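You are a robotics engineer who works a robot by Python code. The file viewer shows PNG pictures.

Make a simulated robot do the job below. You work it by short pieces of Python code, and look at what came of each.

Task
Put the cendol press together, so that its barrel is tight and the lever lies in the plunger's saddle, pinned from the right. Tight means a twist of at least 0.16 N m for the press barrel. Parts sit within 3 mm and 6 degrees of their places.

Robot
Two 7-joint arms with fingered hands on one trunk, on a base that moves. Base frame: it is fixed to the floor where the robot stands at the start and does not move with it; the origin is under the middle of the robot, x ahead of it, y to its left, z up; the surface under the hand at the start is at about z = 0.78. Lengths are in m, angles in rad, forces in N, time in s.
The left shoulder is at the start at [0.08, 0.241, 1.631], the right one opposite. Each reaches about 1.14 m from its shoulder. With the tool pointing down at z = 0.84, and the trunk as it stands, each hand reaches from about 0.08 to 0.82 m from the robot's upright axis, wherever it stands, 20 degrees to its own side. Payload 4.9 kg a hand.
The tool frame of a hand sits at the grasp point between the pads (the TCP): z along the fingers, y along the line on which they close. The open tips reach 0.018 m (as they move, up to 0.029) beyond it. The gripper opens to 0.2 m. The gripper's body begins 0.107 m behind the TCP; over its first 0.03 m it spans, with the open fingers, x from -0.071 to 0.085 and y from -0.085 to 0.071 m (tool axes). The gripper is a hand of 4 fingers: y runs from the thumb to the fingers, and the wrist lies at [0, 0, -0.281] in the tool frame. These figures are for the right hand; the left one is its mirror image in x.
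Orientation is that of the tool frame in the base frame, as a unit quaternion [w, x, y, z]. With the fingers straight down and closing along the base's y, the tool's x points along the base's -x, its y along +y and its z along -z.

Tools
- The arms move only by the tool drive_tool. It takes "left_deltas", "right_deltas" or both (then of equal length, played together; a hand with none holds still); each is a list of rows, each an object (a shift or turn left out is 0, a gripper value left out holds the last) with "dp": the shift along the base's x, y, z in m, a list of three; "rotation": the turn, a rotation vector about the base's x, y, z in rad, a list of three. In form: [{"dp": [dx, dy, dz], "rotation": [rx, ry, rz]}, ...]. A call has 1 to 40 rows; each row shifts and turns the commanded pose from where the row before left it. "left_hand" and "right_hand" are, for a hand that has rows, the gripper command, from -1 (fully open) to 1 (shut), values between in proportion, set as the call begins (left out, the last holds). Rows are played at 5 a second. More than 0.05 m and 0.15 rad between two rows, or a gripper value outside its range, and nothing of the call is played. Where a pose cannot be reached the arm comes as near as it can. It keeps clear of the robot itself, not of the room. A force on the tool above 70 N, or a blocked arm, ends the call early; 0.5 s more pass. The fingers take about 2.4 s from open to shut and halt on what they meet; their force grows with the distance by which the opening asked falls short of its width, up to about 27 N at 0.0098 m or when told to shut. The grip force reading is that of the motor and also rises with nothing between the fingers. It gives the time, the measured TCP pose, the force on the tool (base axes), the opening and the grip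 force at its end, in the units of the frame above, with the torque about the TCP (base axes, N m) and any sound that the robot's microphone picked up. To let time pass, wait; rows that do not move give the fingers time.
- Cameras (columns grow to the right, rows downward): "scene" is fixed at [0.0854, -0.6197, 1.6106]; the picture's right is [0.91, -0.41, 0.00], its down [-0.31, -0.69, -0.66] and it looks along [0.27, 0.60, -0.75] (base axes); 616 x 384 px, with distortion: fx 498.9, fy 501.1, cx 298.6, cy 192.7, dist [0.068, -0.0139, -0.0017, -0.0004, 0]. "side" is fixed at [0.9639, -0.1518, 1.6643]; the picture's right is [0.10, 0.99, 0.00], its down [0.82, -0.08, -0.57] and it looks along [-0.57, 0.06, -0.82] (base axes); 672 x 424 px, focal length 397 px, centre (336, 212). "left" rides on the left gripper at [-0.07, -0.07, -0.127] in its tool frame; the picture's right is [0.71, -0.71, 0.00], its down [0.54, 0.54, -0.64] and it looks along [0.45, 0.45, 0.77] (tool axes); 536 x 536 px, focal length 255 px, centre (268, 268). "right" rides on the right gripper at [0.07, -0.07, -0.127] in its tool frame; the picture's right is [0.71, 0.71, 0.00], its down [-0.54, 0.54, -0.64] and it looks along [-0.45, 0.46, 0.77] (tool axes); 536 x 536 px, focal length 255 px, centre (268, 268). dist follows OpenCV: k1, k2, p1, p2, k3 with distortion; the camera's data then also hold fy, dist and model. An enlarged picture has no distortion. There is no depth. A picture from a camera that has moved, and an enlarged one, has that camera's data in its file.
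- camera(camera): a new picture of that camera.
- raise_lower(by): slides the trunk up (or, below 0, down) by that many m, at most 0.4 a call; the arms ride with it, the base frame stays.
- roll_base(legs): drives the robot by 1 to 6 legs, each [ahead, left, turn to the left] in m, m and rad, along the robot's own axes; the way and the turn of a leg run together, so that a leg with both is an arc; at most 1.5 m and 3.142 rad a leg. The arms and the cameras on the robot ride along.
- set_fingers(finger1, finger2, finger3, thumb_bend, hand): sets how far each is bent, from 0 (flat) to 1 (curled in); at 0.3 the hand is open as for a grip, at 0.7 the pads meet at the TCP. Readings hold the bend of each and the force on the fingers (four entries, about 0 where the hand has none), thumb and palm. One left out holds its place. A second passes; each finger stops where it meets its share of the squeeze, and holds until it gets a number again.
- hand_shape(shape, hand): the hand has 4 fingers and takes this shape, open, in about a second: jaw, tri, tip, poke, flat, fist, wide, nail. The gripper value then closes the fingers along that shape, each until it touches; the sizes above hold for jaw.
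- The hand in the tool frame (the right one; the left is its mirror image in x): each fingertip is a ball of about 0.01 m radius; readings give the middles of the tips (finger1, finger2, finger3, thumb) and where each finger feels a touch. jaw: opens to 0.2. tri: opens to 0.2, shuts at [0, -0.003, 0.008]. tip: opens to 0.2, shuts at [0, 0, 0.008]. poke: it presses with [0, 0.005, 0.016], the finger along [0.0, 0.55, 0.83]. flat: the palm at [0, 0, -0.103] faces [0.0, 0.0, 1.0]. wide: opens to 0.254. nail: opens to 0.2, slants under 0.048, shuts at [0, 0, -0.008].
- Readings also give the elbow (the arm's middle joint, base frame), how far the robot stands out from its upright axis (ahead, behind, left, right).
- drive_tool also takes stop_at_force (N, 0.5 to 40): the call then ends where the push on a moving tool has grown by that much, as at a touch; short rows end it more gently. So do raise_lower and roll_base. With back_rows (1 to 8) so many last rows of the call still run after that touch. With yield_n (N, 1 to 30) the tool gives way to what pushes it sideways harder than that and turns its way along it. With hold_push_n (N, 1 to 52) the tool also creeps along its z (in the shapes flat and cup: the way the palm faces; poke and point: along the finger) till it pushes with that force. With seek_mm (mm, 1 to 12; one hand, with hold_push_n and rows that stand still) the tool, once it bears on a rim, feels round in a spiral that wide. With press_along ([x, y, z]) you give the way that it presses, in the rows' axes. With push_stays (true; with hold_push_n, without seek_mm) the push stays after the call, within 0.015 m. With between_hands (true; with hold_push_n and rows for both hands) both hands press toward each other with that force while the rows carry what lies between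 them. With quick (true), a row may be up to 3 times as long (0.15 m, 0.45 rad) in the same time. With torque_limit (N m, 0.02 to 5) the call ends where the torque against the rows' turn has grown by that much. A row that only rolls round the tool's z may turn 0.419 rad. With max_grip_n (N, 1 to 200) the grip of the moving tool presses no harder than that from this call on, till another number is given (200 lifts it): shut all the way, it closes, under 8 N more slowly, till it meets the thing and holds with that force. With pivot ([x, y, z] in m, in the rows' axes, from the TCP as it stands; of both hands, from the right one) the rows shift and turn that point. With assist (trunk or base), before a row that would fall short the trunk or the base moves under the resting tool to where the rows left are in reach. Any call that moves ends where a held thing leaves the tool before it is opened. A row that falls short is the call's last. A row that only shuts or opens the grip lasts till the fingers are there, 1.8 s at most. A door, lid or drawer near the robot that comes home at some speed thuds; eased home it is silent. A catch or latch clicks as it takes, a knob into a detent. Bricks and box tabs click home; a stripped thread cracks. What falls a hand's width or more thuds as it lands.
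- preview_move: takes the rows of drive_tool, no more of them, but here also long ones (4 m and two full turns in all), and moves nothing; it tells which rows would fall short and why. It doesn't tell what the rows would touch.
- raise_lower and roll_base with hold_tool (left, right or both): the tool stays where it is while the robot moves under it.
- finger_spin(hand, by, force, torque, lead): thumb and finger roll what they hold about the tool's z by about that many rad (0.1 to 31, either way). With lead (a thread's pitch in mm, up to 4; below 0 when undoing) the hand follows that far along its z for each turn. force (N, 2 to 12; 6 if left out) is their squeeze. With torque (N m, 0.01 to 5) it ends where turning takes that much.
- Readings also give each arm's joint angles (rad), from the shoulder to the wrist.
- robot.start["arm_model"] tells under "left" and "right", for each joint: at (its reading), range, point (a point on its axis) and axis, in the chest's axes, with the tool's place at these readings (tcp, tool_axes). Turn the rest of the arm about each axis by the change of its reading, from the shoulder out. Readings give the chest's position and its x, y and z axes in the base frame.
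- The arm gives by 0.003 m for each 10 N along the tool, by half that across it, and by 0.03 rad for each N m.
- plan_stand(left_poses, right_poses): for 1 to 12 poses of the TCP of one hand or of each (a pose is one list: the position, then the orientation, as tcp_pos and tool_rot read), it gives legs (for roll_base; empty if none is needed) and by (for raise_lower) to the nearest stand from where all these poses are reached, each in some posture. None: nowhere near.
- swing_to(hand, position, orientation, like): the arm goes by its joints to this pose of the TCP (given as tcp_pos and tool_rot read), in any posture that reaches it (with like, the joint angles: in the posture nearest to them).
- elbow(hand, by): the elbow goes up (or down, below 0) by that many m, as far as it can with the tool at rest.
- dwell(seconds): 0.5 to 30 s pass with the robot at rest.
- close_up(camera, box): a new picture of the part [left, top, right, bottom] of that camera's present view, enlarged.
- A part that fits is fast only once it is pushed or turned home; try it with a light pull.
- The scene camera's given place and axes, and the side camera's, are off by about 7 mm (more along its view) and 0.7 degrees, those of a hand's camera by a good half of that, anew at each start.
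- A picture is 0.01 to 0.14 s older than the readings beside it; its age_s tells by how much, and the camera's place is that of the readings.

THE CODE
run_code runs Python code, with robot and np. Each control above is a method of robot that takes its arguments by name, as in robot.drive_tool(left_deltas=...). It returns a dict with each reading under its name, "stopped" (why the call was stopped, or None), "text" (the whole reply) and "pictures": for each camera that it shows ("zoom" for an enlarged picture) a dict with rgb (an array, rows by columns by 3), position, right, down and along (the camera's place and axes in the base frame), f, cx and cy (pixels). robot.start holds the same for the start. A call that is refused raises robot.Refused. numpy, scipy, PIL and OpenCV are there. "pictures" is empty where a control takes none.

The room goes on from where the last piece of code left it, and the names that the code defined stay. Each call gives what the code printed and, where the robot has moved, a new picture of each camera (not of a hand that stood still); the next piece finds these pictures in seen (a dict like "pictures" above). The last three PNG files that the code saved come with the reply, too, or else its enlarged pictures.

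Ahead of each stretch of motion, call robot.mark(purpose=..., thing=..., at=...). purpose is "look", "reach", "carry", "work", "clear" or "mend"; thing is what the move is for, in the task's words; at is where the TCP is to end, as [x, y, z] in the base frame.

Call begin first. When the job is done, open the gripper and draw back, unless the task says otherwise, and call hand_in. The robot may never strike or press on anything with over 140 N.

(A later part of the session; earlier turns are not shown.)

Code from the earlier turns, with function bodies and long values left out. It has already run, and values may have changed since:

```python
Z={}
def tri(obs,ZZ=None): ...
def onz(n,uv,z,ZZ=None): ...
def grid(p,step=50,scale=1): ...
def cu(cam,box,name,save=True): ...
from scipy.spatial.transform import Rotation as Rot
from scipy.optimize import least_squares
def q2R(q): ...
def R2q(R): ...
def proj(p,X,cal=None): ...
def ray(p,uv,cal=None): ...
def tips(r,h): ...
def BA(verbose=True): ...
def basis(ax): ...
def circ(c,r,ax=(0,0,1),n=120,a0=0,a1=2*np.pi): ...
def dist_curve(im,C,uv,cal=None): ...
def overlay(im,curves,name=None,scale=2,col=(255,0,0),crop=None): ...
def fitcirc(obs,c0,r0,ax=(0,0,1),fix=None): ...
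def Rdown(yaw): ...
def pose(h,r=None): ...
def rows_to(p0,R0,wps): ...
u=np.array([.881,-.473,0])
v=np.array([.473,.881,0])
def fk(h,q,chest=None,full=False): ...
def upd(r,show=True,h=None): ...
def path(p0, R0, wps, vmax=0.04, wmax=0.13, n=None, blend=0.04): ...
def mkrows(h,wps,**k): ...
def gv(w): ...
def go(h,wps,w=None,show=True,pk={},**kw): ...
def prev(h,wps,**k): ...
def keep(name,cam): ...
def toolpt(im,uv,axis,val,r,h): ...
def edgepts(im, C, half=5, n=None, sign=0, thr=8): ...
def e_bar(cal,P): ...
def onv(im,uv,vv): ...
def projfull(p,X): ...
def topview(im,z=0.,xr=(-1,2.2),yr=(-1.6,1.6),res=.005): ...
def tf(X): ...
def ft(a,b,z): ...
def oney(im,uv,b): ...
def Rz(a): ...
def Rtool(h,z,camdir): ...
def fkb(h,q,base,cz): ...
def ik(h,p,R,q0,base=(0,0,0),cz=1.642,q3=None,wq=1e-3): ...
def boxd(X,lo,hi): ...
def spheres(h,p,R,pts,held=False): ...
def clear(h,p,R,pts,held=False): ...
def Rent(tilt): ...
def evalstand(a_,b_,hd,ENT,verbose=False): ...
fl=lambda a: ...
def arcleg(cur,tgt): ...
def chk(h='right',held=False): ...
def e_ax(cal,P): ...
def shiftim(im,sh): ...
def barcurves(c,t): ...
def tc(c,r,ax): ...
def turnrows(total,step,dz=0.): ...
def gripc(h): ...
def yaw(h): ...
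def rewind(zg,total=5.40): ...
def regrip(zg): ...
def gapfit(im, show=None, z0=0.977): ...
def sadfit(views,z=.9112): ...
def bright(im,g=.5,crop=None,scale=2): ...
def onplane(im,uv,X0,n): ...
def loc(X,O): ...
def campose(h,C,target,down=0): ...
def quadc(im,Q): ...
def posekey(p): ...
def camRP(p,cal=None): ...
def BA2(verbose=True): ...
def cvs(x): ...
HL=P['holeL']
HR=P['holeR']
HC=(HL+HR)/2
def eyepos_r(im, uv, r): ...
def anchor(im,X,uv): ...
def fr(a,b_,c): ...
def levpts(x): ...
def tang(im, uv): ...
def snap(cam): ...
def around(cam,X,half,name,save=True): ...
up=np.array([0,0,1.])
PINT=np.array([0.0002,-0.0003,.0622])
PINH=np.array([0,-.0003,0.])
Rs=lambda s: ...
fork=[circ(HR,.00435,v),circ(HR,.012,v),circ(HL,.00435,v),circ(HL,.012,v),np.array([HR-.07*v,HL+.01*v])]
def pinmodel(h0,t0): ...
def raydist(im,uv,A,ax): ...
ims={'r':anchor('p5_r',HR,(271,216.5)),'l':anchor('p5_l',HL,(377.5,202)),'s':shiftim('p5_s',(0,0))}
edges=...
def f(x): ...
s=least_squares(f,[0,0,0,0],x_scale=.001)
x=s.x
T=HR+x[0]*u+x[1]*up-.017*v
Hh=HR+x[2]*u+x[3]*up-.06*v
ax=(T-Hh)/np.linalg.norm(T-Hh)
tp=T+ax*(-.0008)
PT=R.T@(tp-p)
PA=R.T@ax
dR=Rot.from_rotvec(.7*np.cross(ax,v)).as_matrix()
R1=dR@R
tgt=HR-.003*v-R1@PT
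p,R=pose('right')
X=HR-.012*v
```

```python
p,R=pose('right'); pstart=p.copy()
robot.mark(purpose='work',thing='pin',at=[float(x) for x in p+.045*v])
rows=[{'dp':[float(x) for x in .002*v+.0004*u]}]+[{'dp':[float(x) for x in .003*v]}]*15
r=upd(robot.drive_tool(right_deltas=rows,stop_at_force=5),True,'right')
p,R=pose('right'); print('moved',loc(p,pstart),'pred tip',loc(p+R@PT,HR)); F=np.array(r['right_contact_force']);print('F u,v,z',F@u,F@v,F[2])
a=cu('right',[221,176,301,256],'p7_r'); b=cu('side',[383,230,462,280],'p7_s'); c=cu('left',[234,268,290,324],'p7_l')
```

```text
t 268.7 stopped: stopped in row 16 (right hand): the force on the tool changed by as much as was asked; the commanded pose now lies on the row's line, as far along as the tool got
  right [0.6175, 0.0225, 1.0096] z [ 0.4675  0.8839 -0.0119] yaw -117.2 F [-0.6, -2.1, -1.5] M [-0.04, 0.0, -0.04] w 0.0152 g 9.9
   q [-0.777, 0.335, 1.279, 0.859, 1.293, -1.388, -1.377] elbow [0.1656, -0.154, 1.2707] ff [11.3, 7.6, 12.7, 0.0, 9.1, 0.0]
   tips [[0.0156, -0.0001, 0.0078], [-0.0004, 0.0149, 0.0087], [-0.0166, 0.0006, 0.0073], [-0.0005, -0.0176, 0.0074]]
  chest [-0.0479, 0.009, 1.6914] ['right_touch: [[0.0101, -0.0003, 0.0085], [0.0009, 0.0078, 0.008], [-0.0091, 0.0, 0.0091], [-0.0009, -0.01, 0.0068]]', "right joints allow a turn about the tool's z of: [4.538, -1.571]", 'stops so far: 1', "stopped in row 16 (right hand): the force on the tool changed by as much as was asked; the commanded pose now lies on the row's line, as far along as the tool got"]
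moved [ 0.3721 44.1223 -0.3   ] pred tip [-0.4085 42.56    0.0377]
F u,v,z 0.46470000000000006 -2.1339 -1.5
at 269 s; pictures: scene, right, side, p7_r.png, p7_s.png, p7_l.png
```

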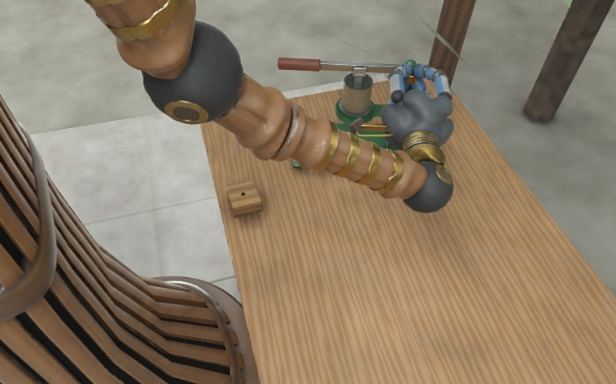

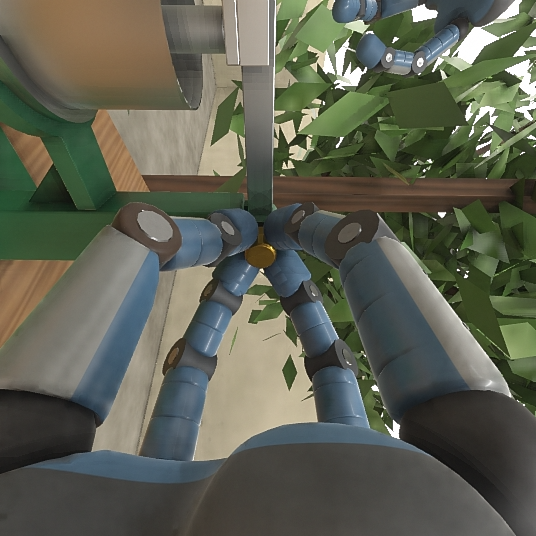

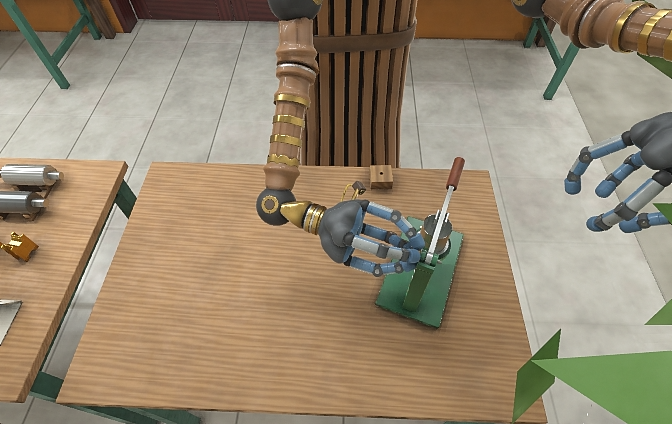

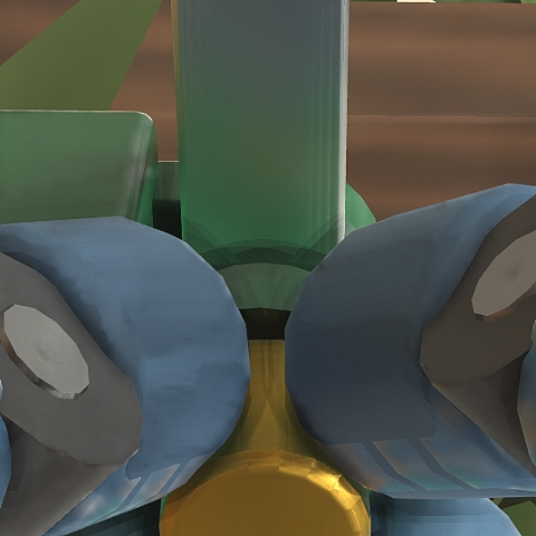

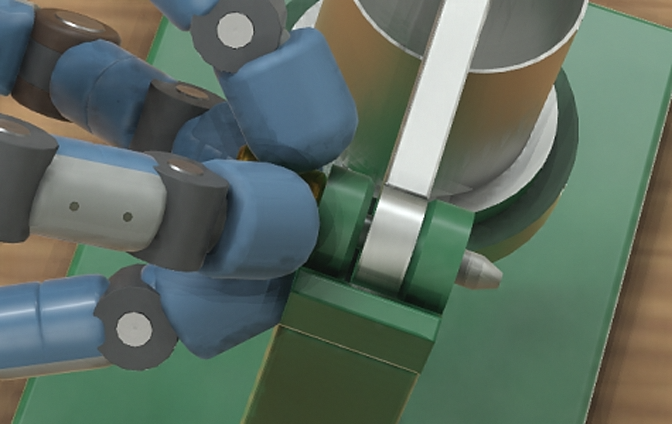

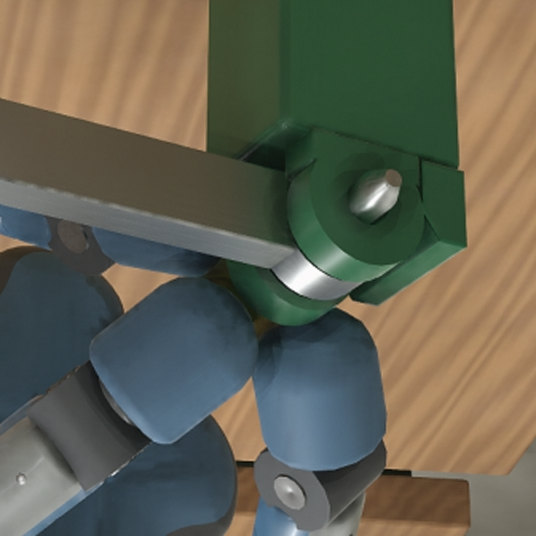

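```python
b=around('side',HC,16,'p8_s')
c=cu('right',[241,212,281,252],'p8_r')
print(loc(onplane('p7_s',(500,277),HR,up),HR))
im=Z['p8_s']
overlay('p8_s',[circ(HR,.012,v),circ(HL,.012,v),circ(HR+.043*v,.0018,v)],'p8_s')
print(r['text'][-900:])
```

```text
side [428.292  258.0887] [402, 242, 452, 274]
[-0.1656 42.2165  0.    ]
finger forces: [11.3, 7.6, 12.7, 0.0, 9.1, 0.0]
right_fingertips: [[0.0156, -0.0001, 0.0078], [-0.0004, 0.0149, 0.0087], [-0.0166, 0.0006, 0.0073], [-0.0005, -0.0176, 0.0074]]
right_touch: [[0.0101, -0.0003, 0.0085], [0.0009, 0.0078, 0.008], [-0.0091, 0.0, 0.0091], [-0.0009, -0.01, 0.0068]]
right_joint angles: [-0.777, 0.335, 1.279, 0.859, 1.293, -1.388, -1.377]
right_elbow: [0.1656, -0.154, 1.2707]
right joints allow a turn about the tool's z of: [4.538, -1.571]
trunk travel left (down, up): [-0.708, 0.132]
robot x, y, heading: [-0.0548, 0.0082, -0.01]
stands out: [0.748, 0.3, 0.507, 0.35]
chest position: [-0.0479, 0.009, 1.6914]
chest axes: [[1.0, -0.0067, -0.004], [0.0067, 1.0, -0.0009], [0.004, 0.0009, 1.0]]
stops so far: 1
stopped in row 16 (right hand): the force on the tool changed by as much as was asked; the commanded pose now lies on the row's line, as far along as the tool got
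at 269 s; pictures: p8_r.png, p8_s.png
```

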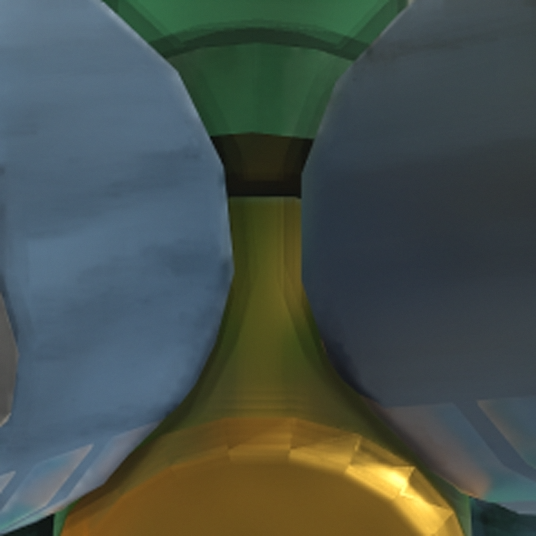

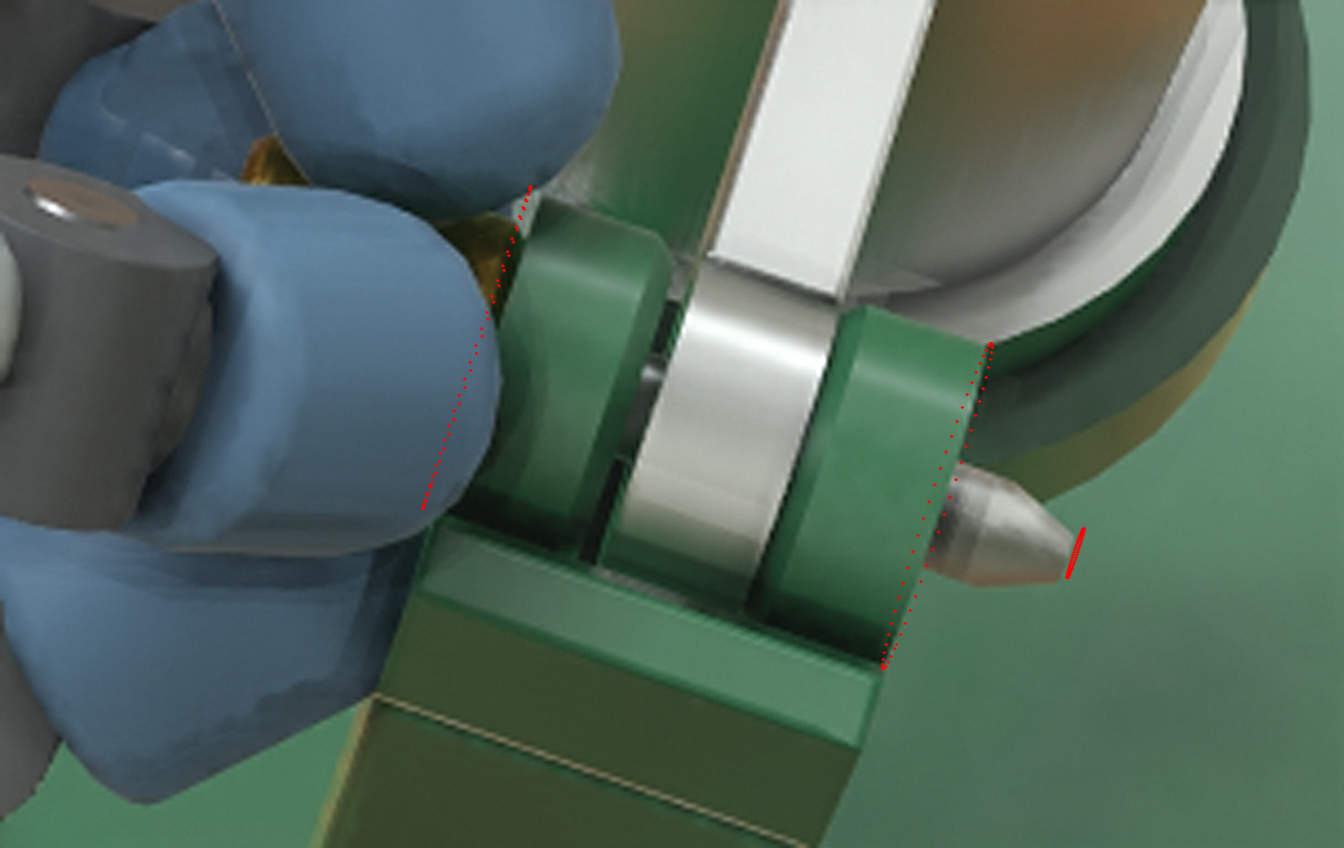

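```python
p,R=pose('right'); p1=p.copy()
robot.mark(purpose='work',thing='pin',at=[float(x) for x in p+.001*v])
rows=[{'dp':[float(x) for x in .0006*v]}]*4+[{'dp':[0,0,0]}]*2
r=upd(robot.drive_tool(right_deltas=rows,stop_at_force=7),True,'right')
p,R=pose('right'); print('moved',loc(p,p1)); F=np.array(r['right_contact_force']);print('F u,v,z',F@u,F@v,F[2],r.get('right_mean force'),r.get('heard'))
b=cu('side',[402,242,452,274],'p9_s'); c=cu('right',[241,212,281,252],'p9_r'); c=cu('left',[234,268,290,324],'p9_l')
overlay('p9_s',[circ(HR,.012,v),circ(HL,.012,v),circ(HR+.043*v,.0018,v)],'p9_s')
```

```text
t 270.1 stopped: None
  right [0.6176, 0.0226, 1.0095] z [ 0.4685  0.8834 -0.0128] yaw -117.2 F [-2.5, -3.0, -1.0] M [-0.03, 0.0, -0.05] w 0.0152 g 9.9
   q [-0.777, 0.337, 1.279, 0.857, 1.293, -1.386, -1.377] elbow [0.1656, -0.154, 1.2707] ff [11.8, 7.4, 15.3, 0.0, 9.2, 0.0]
   tips [[0.0156, -0.0001, 0.0078], [0.0004, 0.0153, 0.0076], [-0.0142, 0.0004, 0.0081], [-0.0005, -0.0176, 0.0074]]
  chest [-0.0483, 0.0084, 1.6914] ['left_mean force: [-0.39, 0.33, 0.15]', 'right_mean force: [-1.77, -3.82, -1.62]', 'right_touch: [[0.01, 0.0007, 0.0092], [-0.0002, 0.0081, 0.008], [-0.0105, 0.0013, 0.0109], [0.0002, -0.0097, 0.0063]]', "right joints allow a turn about the tool's z of: [4.538, -1.571]", 'stops so far: 1']
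moved [ 0.0408  0.1354 -0.1   ]
F u,v,z -0.7835000000000002 -3.8255 -1.0 [-1.77, -3.82, -1.62] None
at 270 s; pictures: scene, side, p9_r.png, p9_l.png, p9_s.png
```

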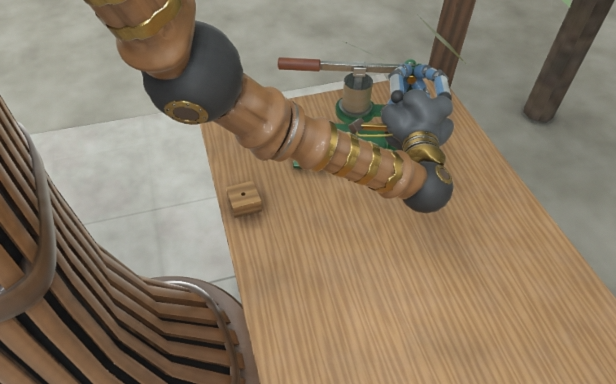

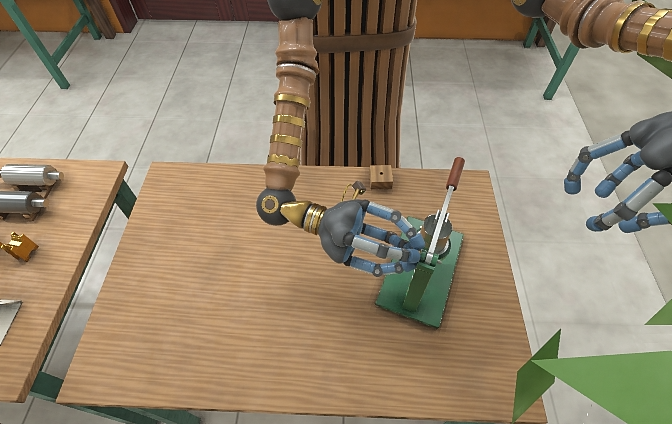

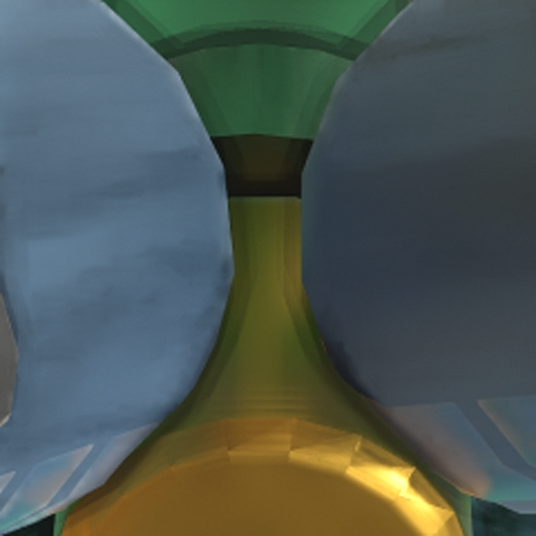

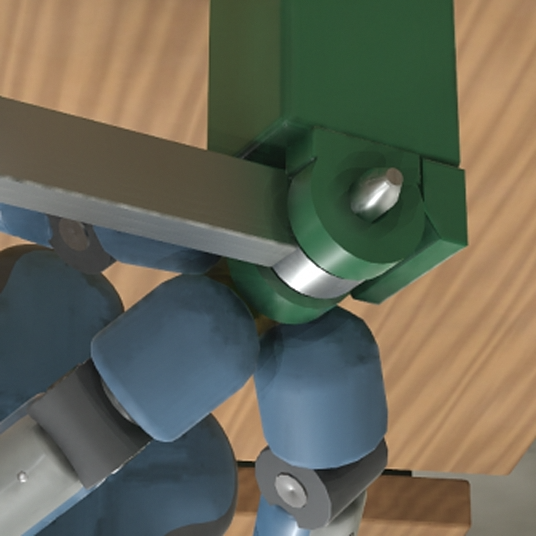

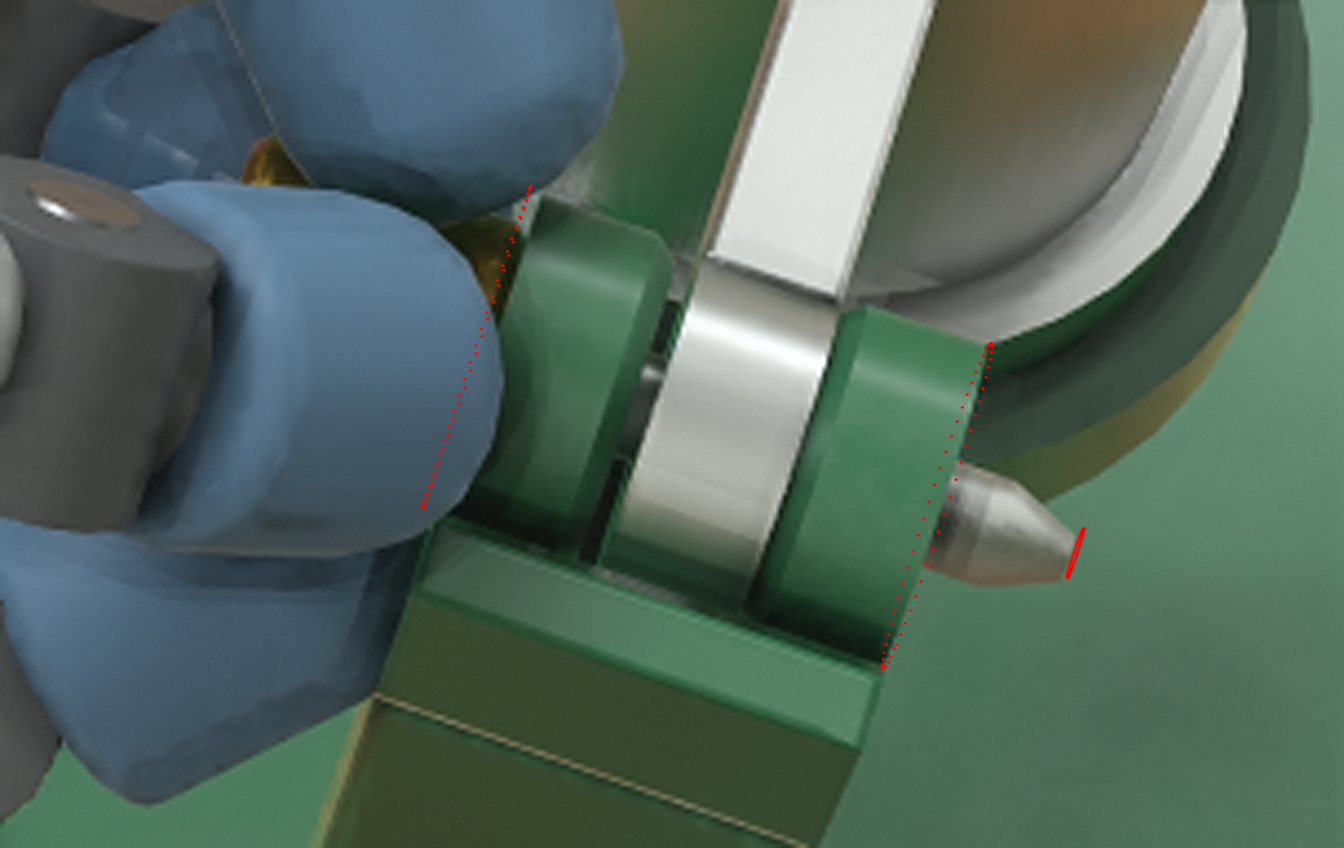

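```python
p,R=pose('right'); p1=p.copy()
robot.mark(purpose='clear',thing='pin',at=[float(x) for x in p-.028*v])
rows=[{'dp':[float(x) for x in d*v]} for d in (-.001,-.001,-.001,-.006,-.011,-.010)]
r=upd(robot.drive_tool(right_deltas=rows,right_hand=gv(.034)),True,'right')
p,R=pose('right'); print('moved',loc(p,p1),r.get('heard'))
b=cu('side',[402,242,452,274],'p10_s'); c=around('right',HR-.005*v,22,'p10_r'); c=cu('left',[234,268,290,324],'p10_l')
overlay('p10_s',[circ(HR+.043*v,.0018,v)],'p10_s')
```

```text
t 271.6 stopped: None
  right [0.6038, -0.0017, 1.0096] z [ 0.468   0.8836 -0.0114] yaw -117.3 F [-0.1, -0.1, 0.2] M [-0.01, 0.04, -0.01] w 0.0346 g 0.0
   q [-0.799, 0.291, 1.292, 0.909, 1.325, -1.415, -1.351] elbow [0.1498, -0.1612, 1.2644] ff [0.0, 0.0, 0.1, 0.0, 0.0, 0.1]
   tips [[0.0269, 0.0, 0.0081], [-0.0002, 0.0275, 0.0081], [-0.0273, 0.0, 0.0076], [-0.0001, -0.0278, 0.008]]
  chest [-0.0484, 0.0088, 1.6915] ["right joints allow a turn about the tool's z of: [4.363, -1.571]", 'stops so far: 1']
moved [ -0.6639 -27.9357   0.1   ] None
right [260.4591 223.0193] [238, 201, 282, 245]
at 272 s; pictures: scene, right, side, p10_r.png, p10_l.png, p10_s.png
```

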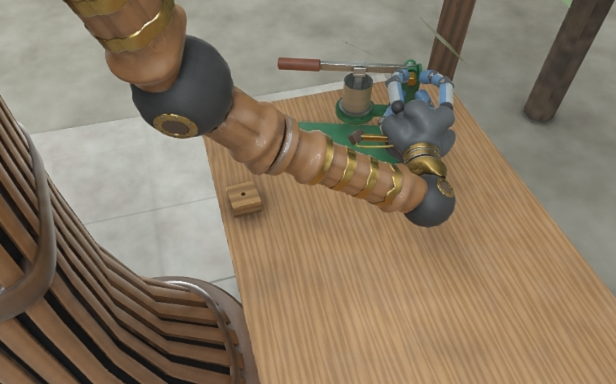

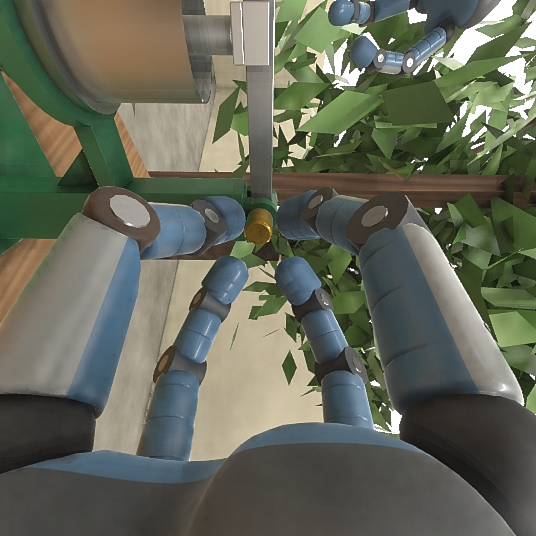

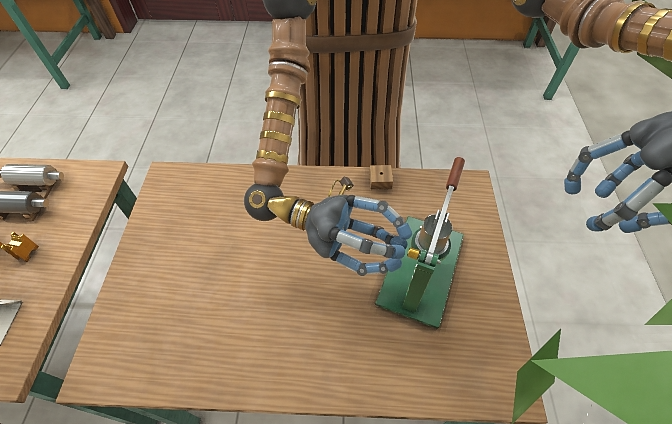

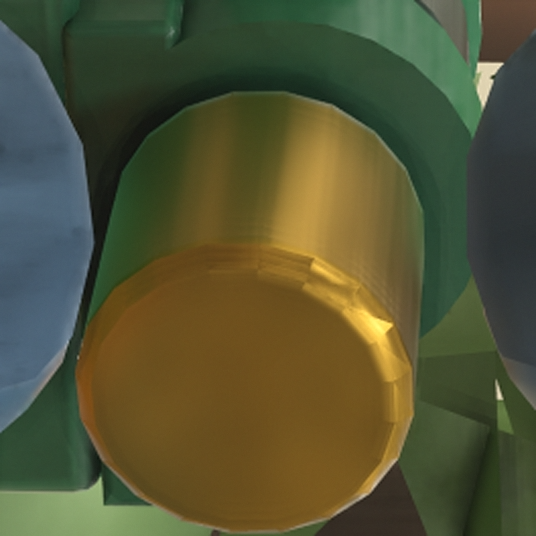

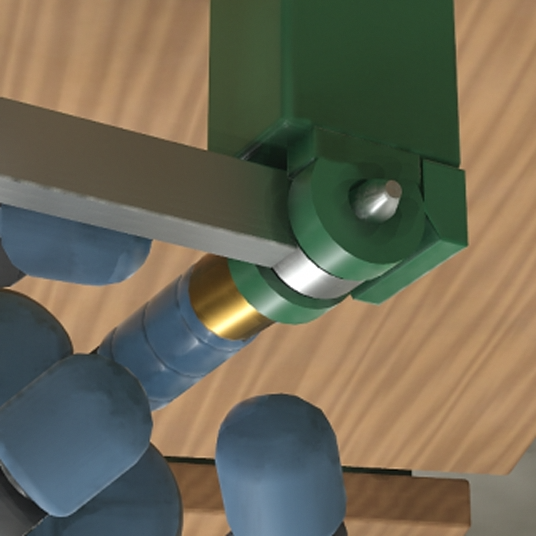

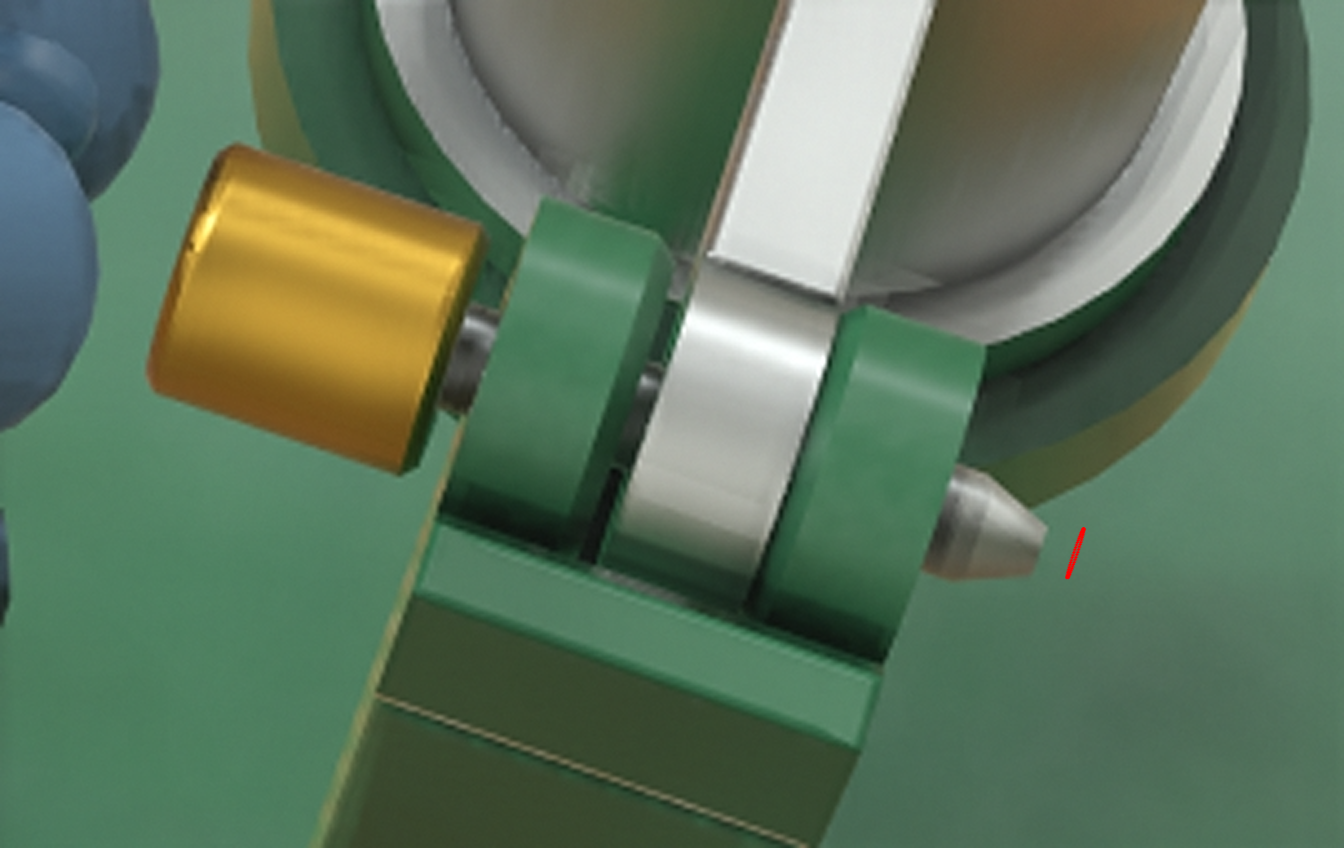

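```python
p,R=pose('right'); p1=p.copy()
robot.mark(purpose='work',thing='pin',at=[float(x) for x in p+.009*v])
r=upd(robot.drive_tool(right_deltas=[{'dp':[0,0,0]}],right_hand=1),True,'right')
b=cu('side',[396,240,452,276],'p11_s0')
T=np.array(r['right_fingertips']); print(np.linalg.norm(T[:,:2],axis=1))
if np.linalg.norm(T[:,:2],axis=1).max()<.0135:
    rows=[{'dp':[float(x) for x in .002*v-.0002*up]}]*3+[{'dp':[float(x) for x in .0012*v]}]*9
    r=upd(robot.drive_tool(right_deltas=rows,stop_at_force=7),True,'right')
    p,R=pose('right'); print('moved',loc(p,p1)); F=np.array(r['right_contact_force']);print('F u,v,z',F@u,F@v,F[2],r.get('heard'))
    b=cu('side',[402,242,452,274],'p11_s'); c=cu('left',[234,268,290,324],'p11_l')
    overlay('p11_s',[circ(HR+.043*v,.0018,v)],'p11_s')
```

```text
t 273.3 stopped: None
  right [0.6042, -0.0015, 1.0096] z [ 0.4673  0.884  -0.0126] yaw -117.1 F [-0.7, -0.3, 0.2] M [0.0, 0.0, 0.01] w 0.0001 g 10.0
   q [-0.798, 0.293, 1.292, 0.908, 1.325, -1.415, -1.353] elbow [0.1488, -0.1631, 1.2684] ff [0.1, 0.0, 0.1, 0.0, 0.1, 0.0]
   tips [[0.0101, -0.0007, 0.0097], [-0.0003, 0.0123, 0.0104], [-0.0096, -0.0002, 0.0097], [0.0002, -0.0109, 0.0096]]
  chest [-0.0481, 0.009, 1.6915] ['left_mean force: [0.0, 0.2, -0.12]', 'right_mean force: [0.09, 0.03, 0.15]', "right joints allow a turn about the tool's z of: [4.363, -1.571]", 'stops so far: 1']
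[0.0101 0.0123 0.0096 0.0109]
t 275.5 stopped: stopped in row 8 (right hand): the force on the tool changed by as much as was asked; the commanded pose now lies on the row's line, as far along as the tool got
  right [0.6073, 0.0046, 1.0082] z [ 0.4673  0.884  -0.0126] yaw -117.1 F [0.5, -1.6, -0.5] M [-0.02, 0.01, 0.01] w 0.0001 g 5.2
   q [-0.789, 0.302, 1.283, 0.894, 1.319, -1.407, -1.36] elbow [0.1516, -0.1623, 1.2657] ff [0.1, 0.0, 0.0, 0.0, 0.0, 0.0]
   tips [[0.0101, -0.0007, 0.0097], [0.0004, 0.0112, 0.0092], [-0.0096, -0.0002, 0.0097], [0.0005, -0.0116, 0.009]]
  chest [-0.0478, 0.0092, 1.6914] ["right joints allow a turn about the tool's z of: [4.363, -1.571]", 'stops so far: 1', "stopped in row 8 (right hand): the force on the tool changed by as much as was asked; the commanded pose now lies on the row's line, as far along as the tool got"]
moved [ 0.1036  7.2058 -1.4   ]
F u,v,z 1.1973 -1.1731 -0.5 None
at 275 s; pictures: scene, right, side, p11_s0.png, p11_l.png, p11_s.png
```

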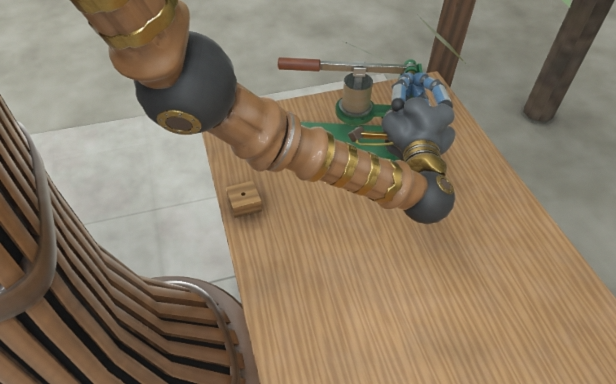

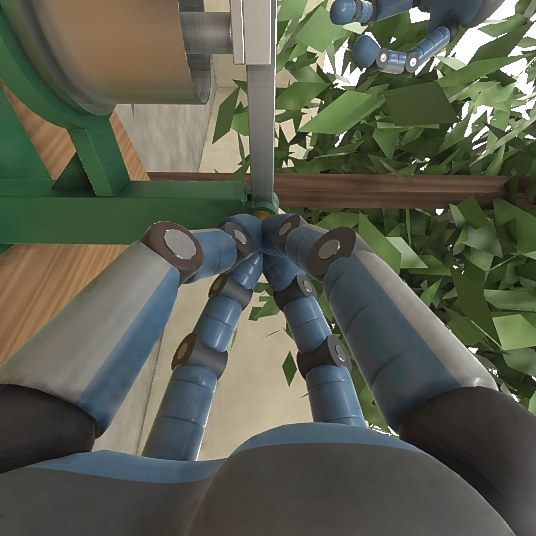

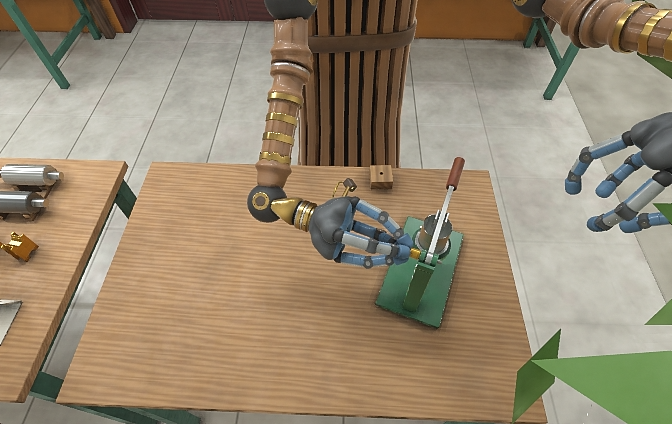

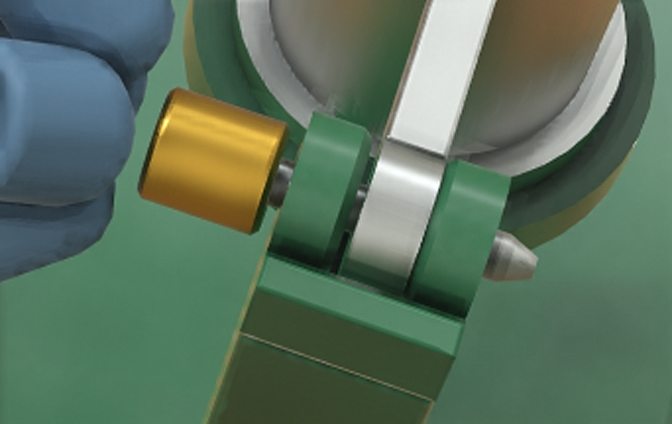

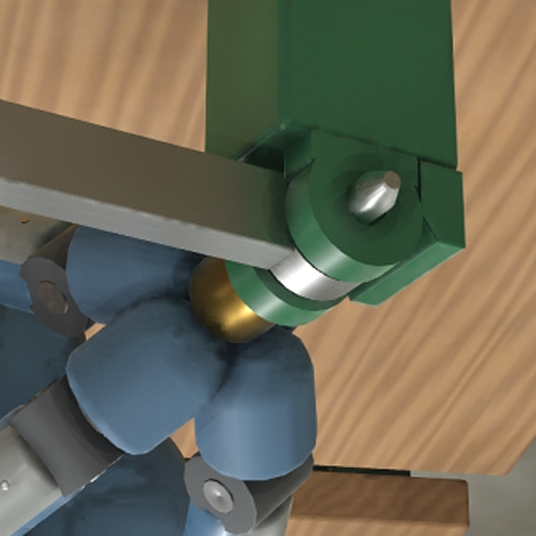

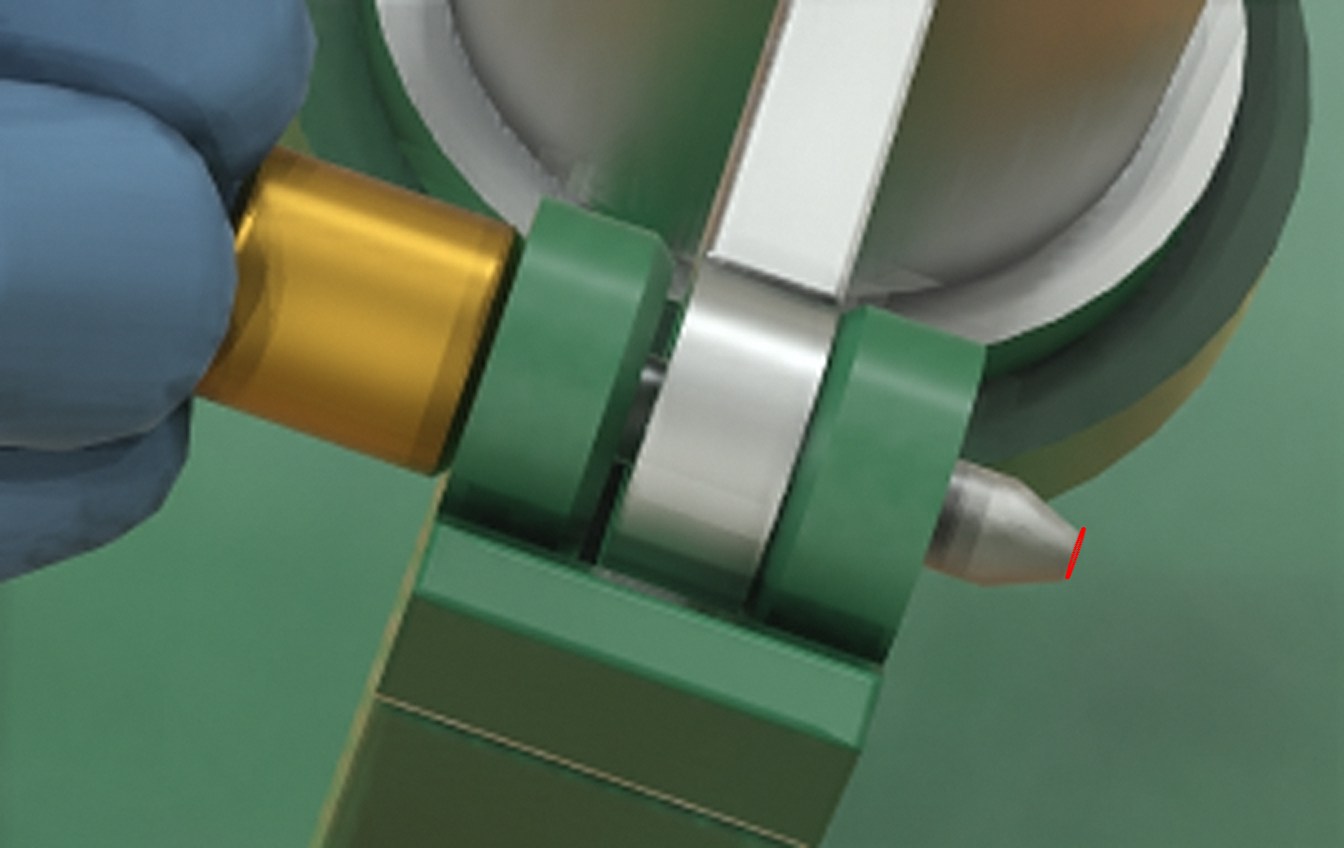

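```python
p,R=pose('right'); p1=p.copy()
end=p-.15*v-.04*u+.05*up
robot.mark(purpose='clear',thing='pin',at=[float(x) for x in end])
go('right',[(p-.03*v,R)],pk=dict(n=3),show=False)
go('right',[(end,R)],w=.09)
b=cu('side',[402,242,452,274],'p12_s'); c=cu('scene',[335,35,445,110],'p12_c'); d=around('right',HC-.05*u-.02*up,70,'p12_r')
overlay('p12_s',[circ(HR+.043*v,.0018,v)],'p12_s')
```

```text
t 279.3 stopped: None
  right [0.5008, -0.1114, 1.0577] z [ 0.4673  0.884  -0.0126] yaw -117.1 F [0.2, -0.3, -0.2] M [0.03, -0.03, -0.03] w 0.0909 g 0.0
   q [-1.005, -0.276, 0.958, 1.339, 1.984, -1.148, -1.208] elbow [-0.0031, -0.3354, 1.2554] ff [0.0, 0.0, 0.0, 0.1, 0.0, 0.0]
   tips [[0.0549, 0.0001, 0.008], [0.0003, 0.0537, 0.0084], [-0.0547, -0.0003, 0.0087], [-0.0002, -0.0546, 0.0085]]
  chest [-0.0496, 0.0075, 1.6904] ["right joints allow a turn about the tool's z of: [4.538, -1.745]", 'stops so far: 1']
right [208.4921 144.0075] [138, 74, 278, 214]
at 279 s; pictures: scene, right, side, p12_c.png, p12_r.png, p12_s.png
```

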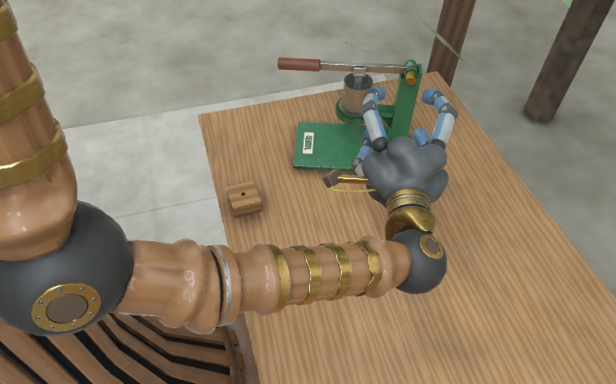

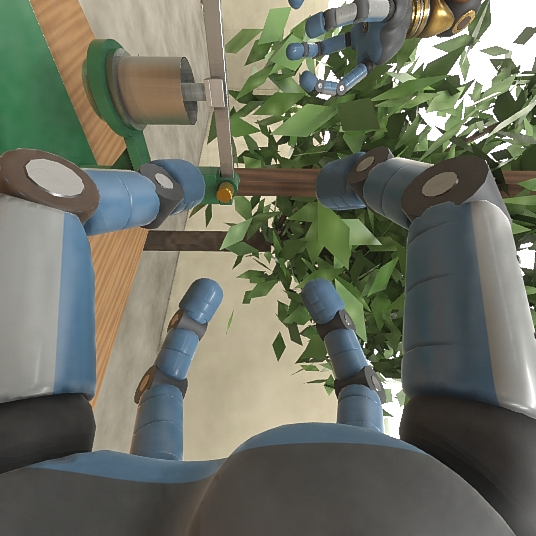

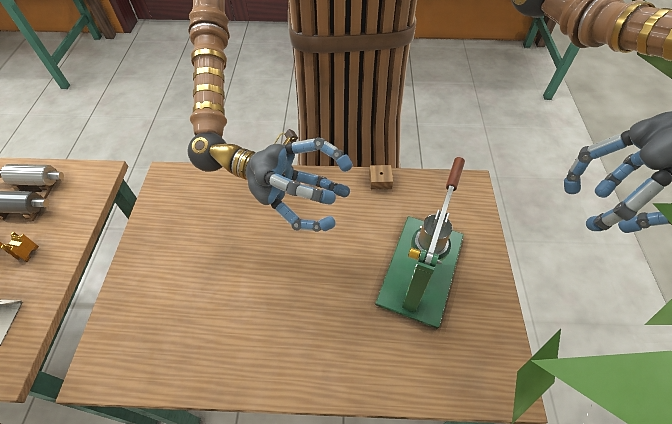

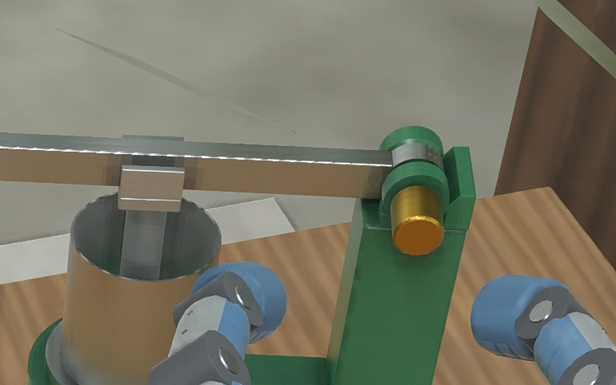

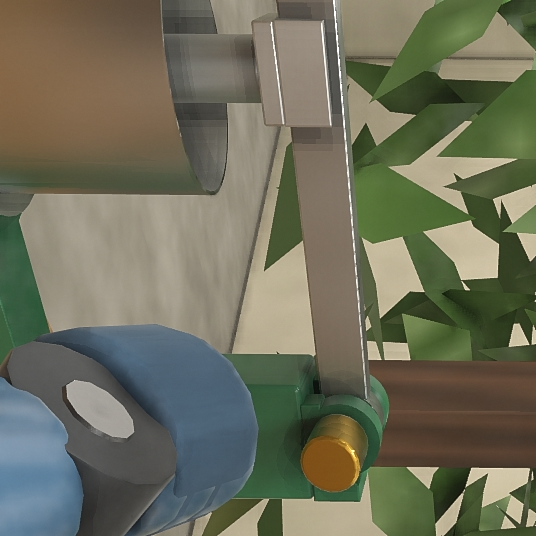

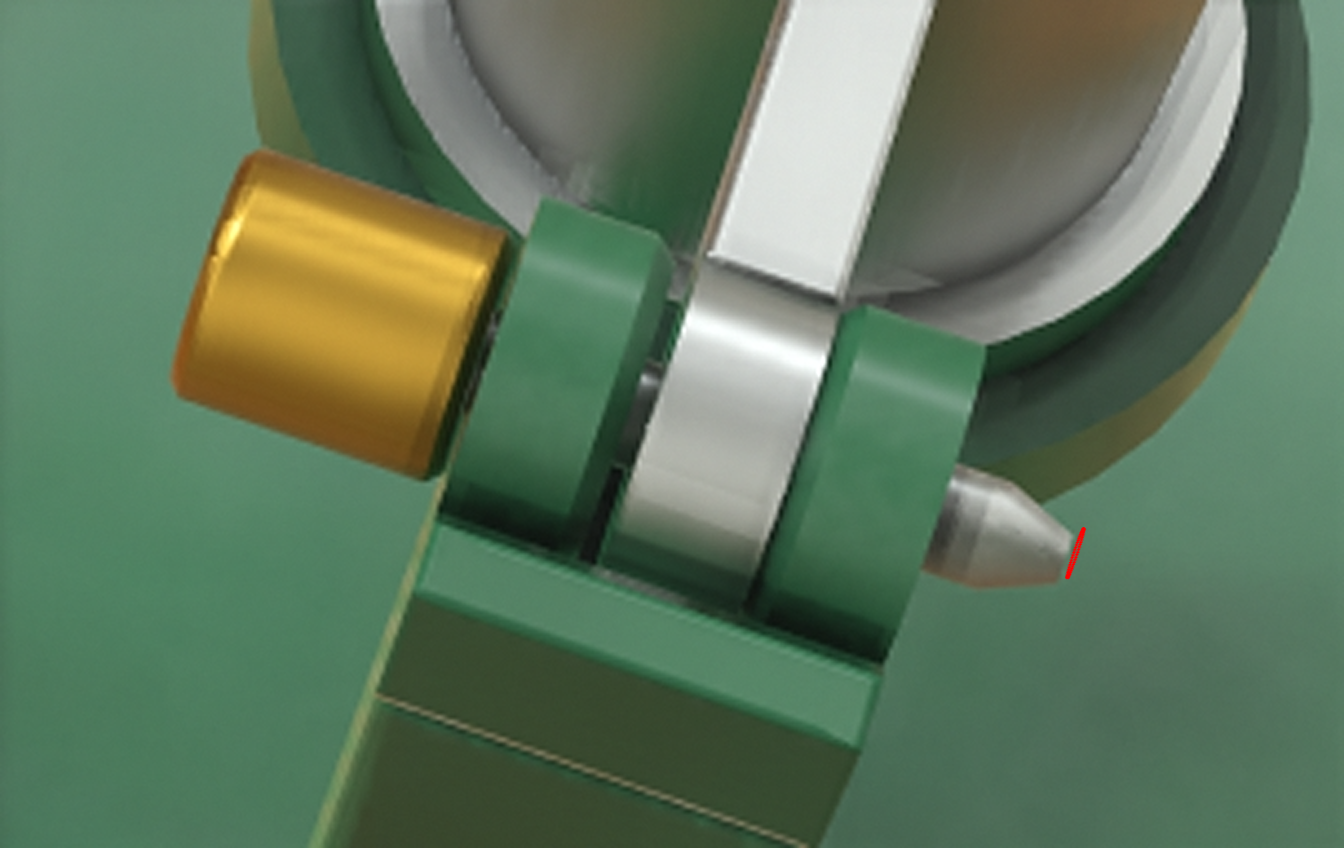

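```python
r=upd(robot.dwell(seconds=6),False)
print(r.get('heard'),r['left_contact_force'],r['right_contact_force'])
b=cu('side',[402,242,452,274],'p13_s'); overlay('p13_s',[circ(HR+.043*v,.0018,v)],'p13_s')
c=cu('side',[365,190,495,272],'p13_s2'); d=cu('left',[185,185,295,295],'p13_l')
print(np.abs(Z['p13_s']['rgb'].astype(float)-Z['p12_s']['rgb']).mean())
```

```text
None [0.4, -0.1, 0.4] [-0.6, 0.1, 0.1]
0.8442074255016472
at 285 s; pictures: scene, side, p13_s.png, p13_s2.png, p13_l.png
```

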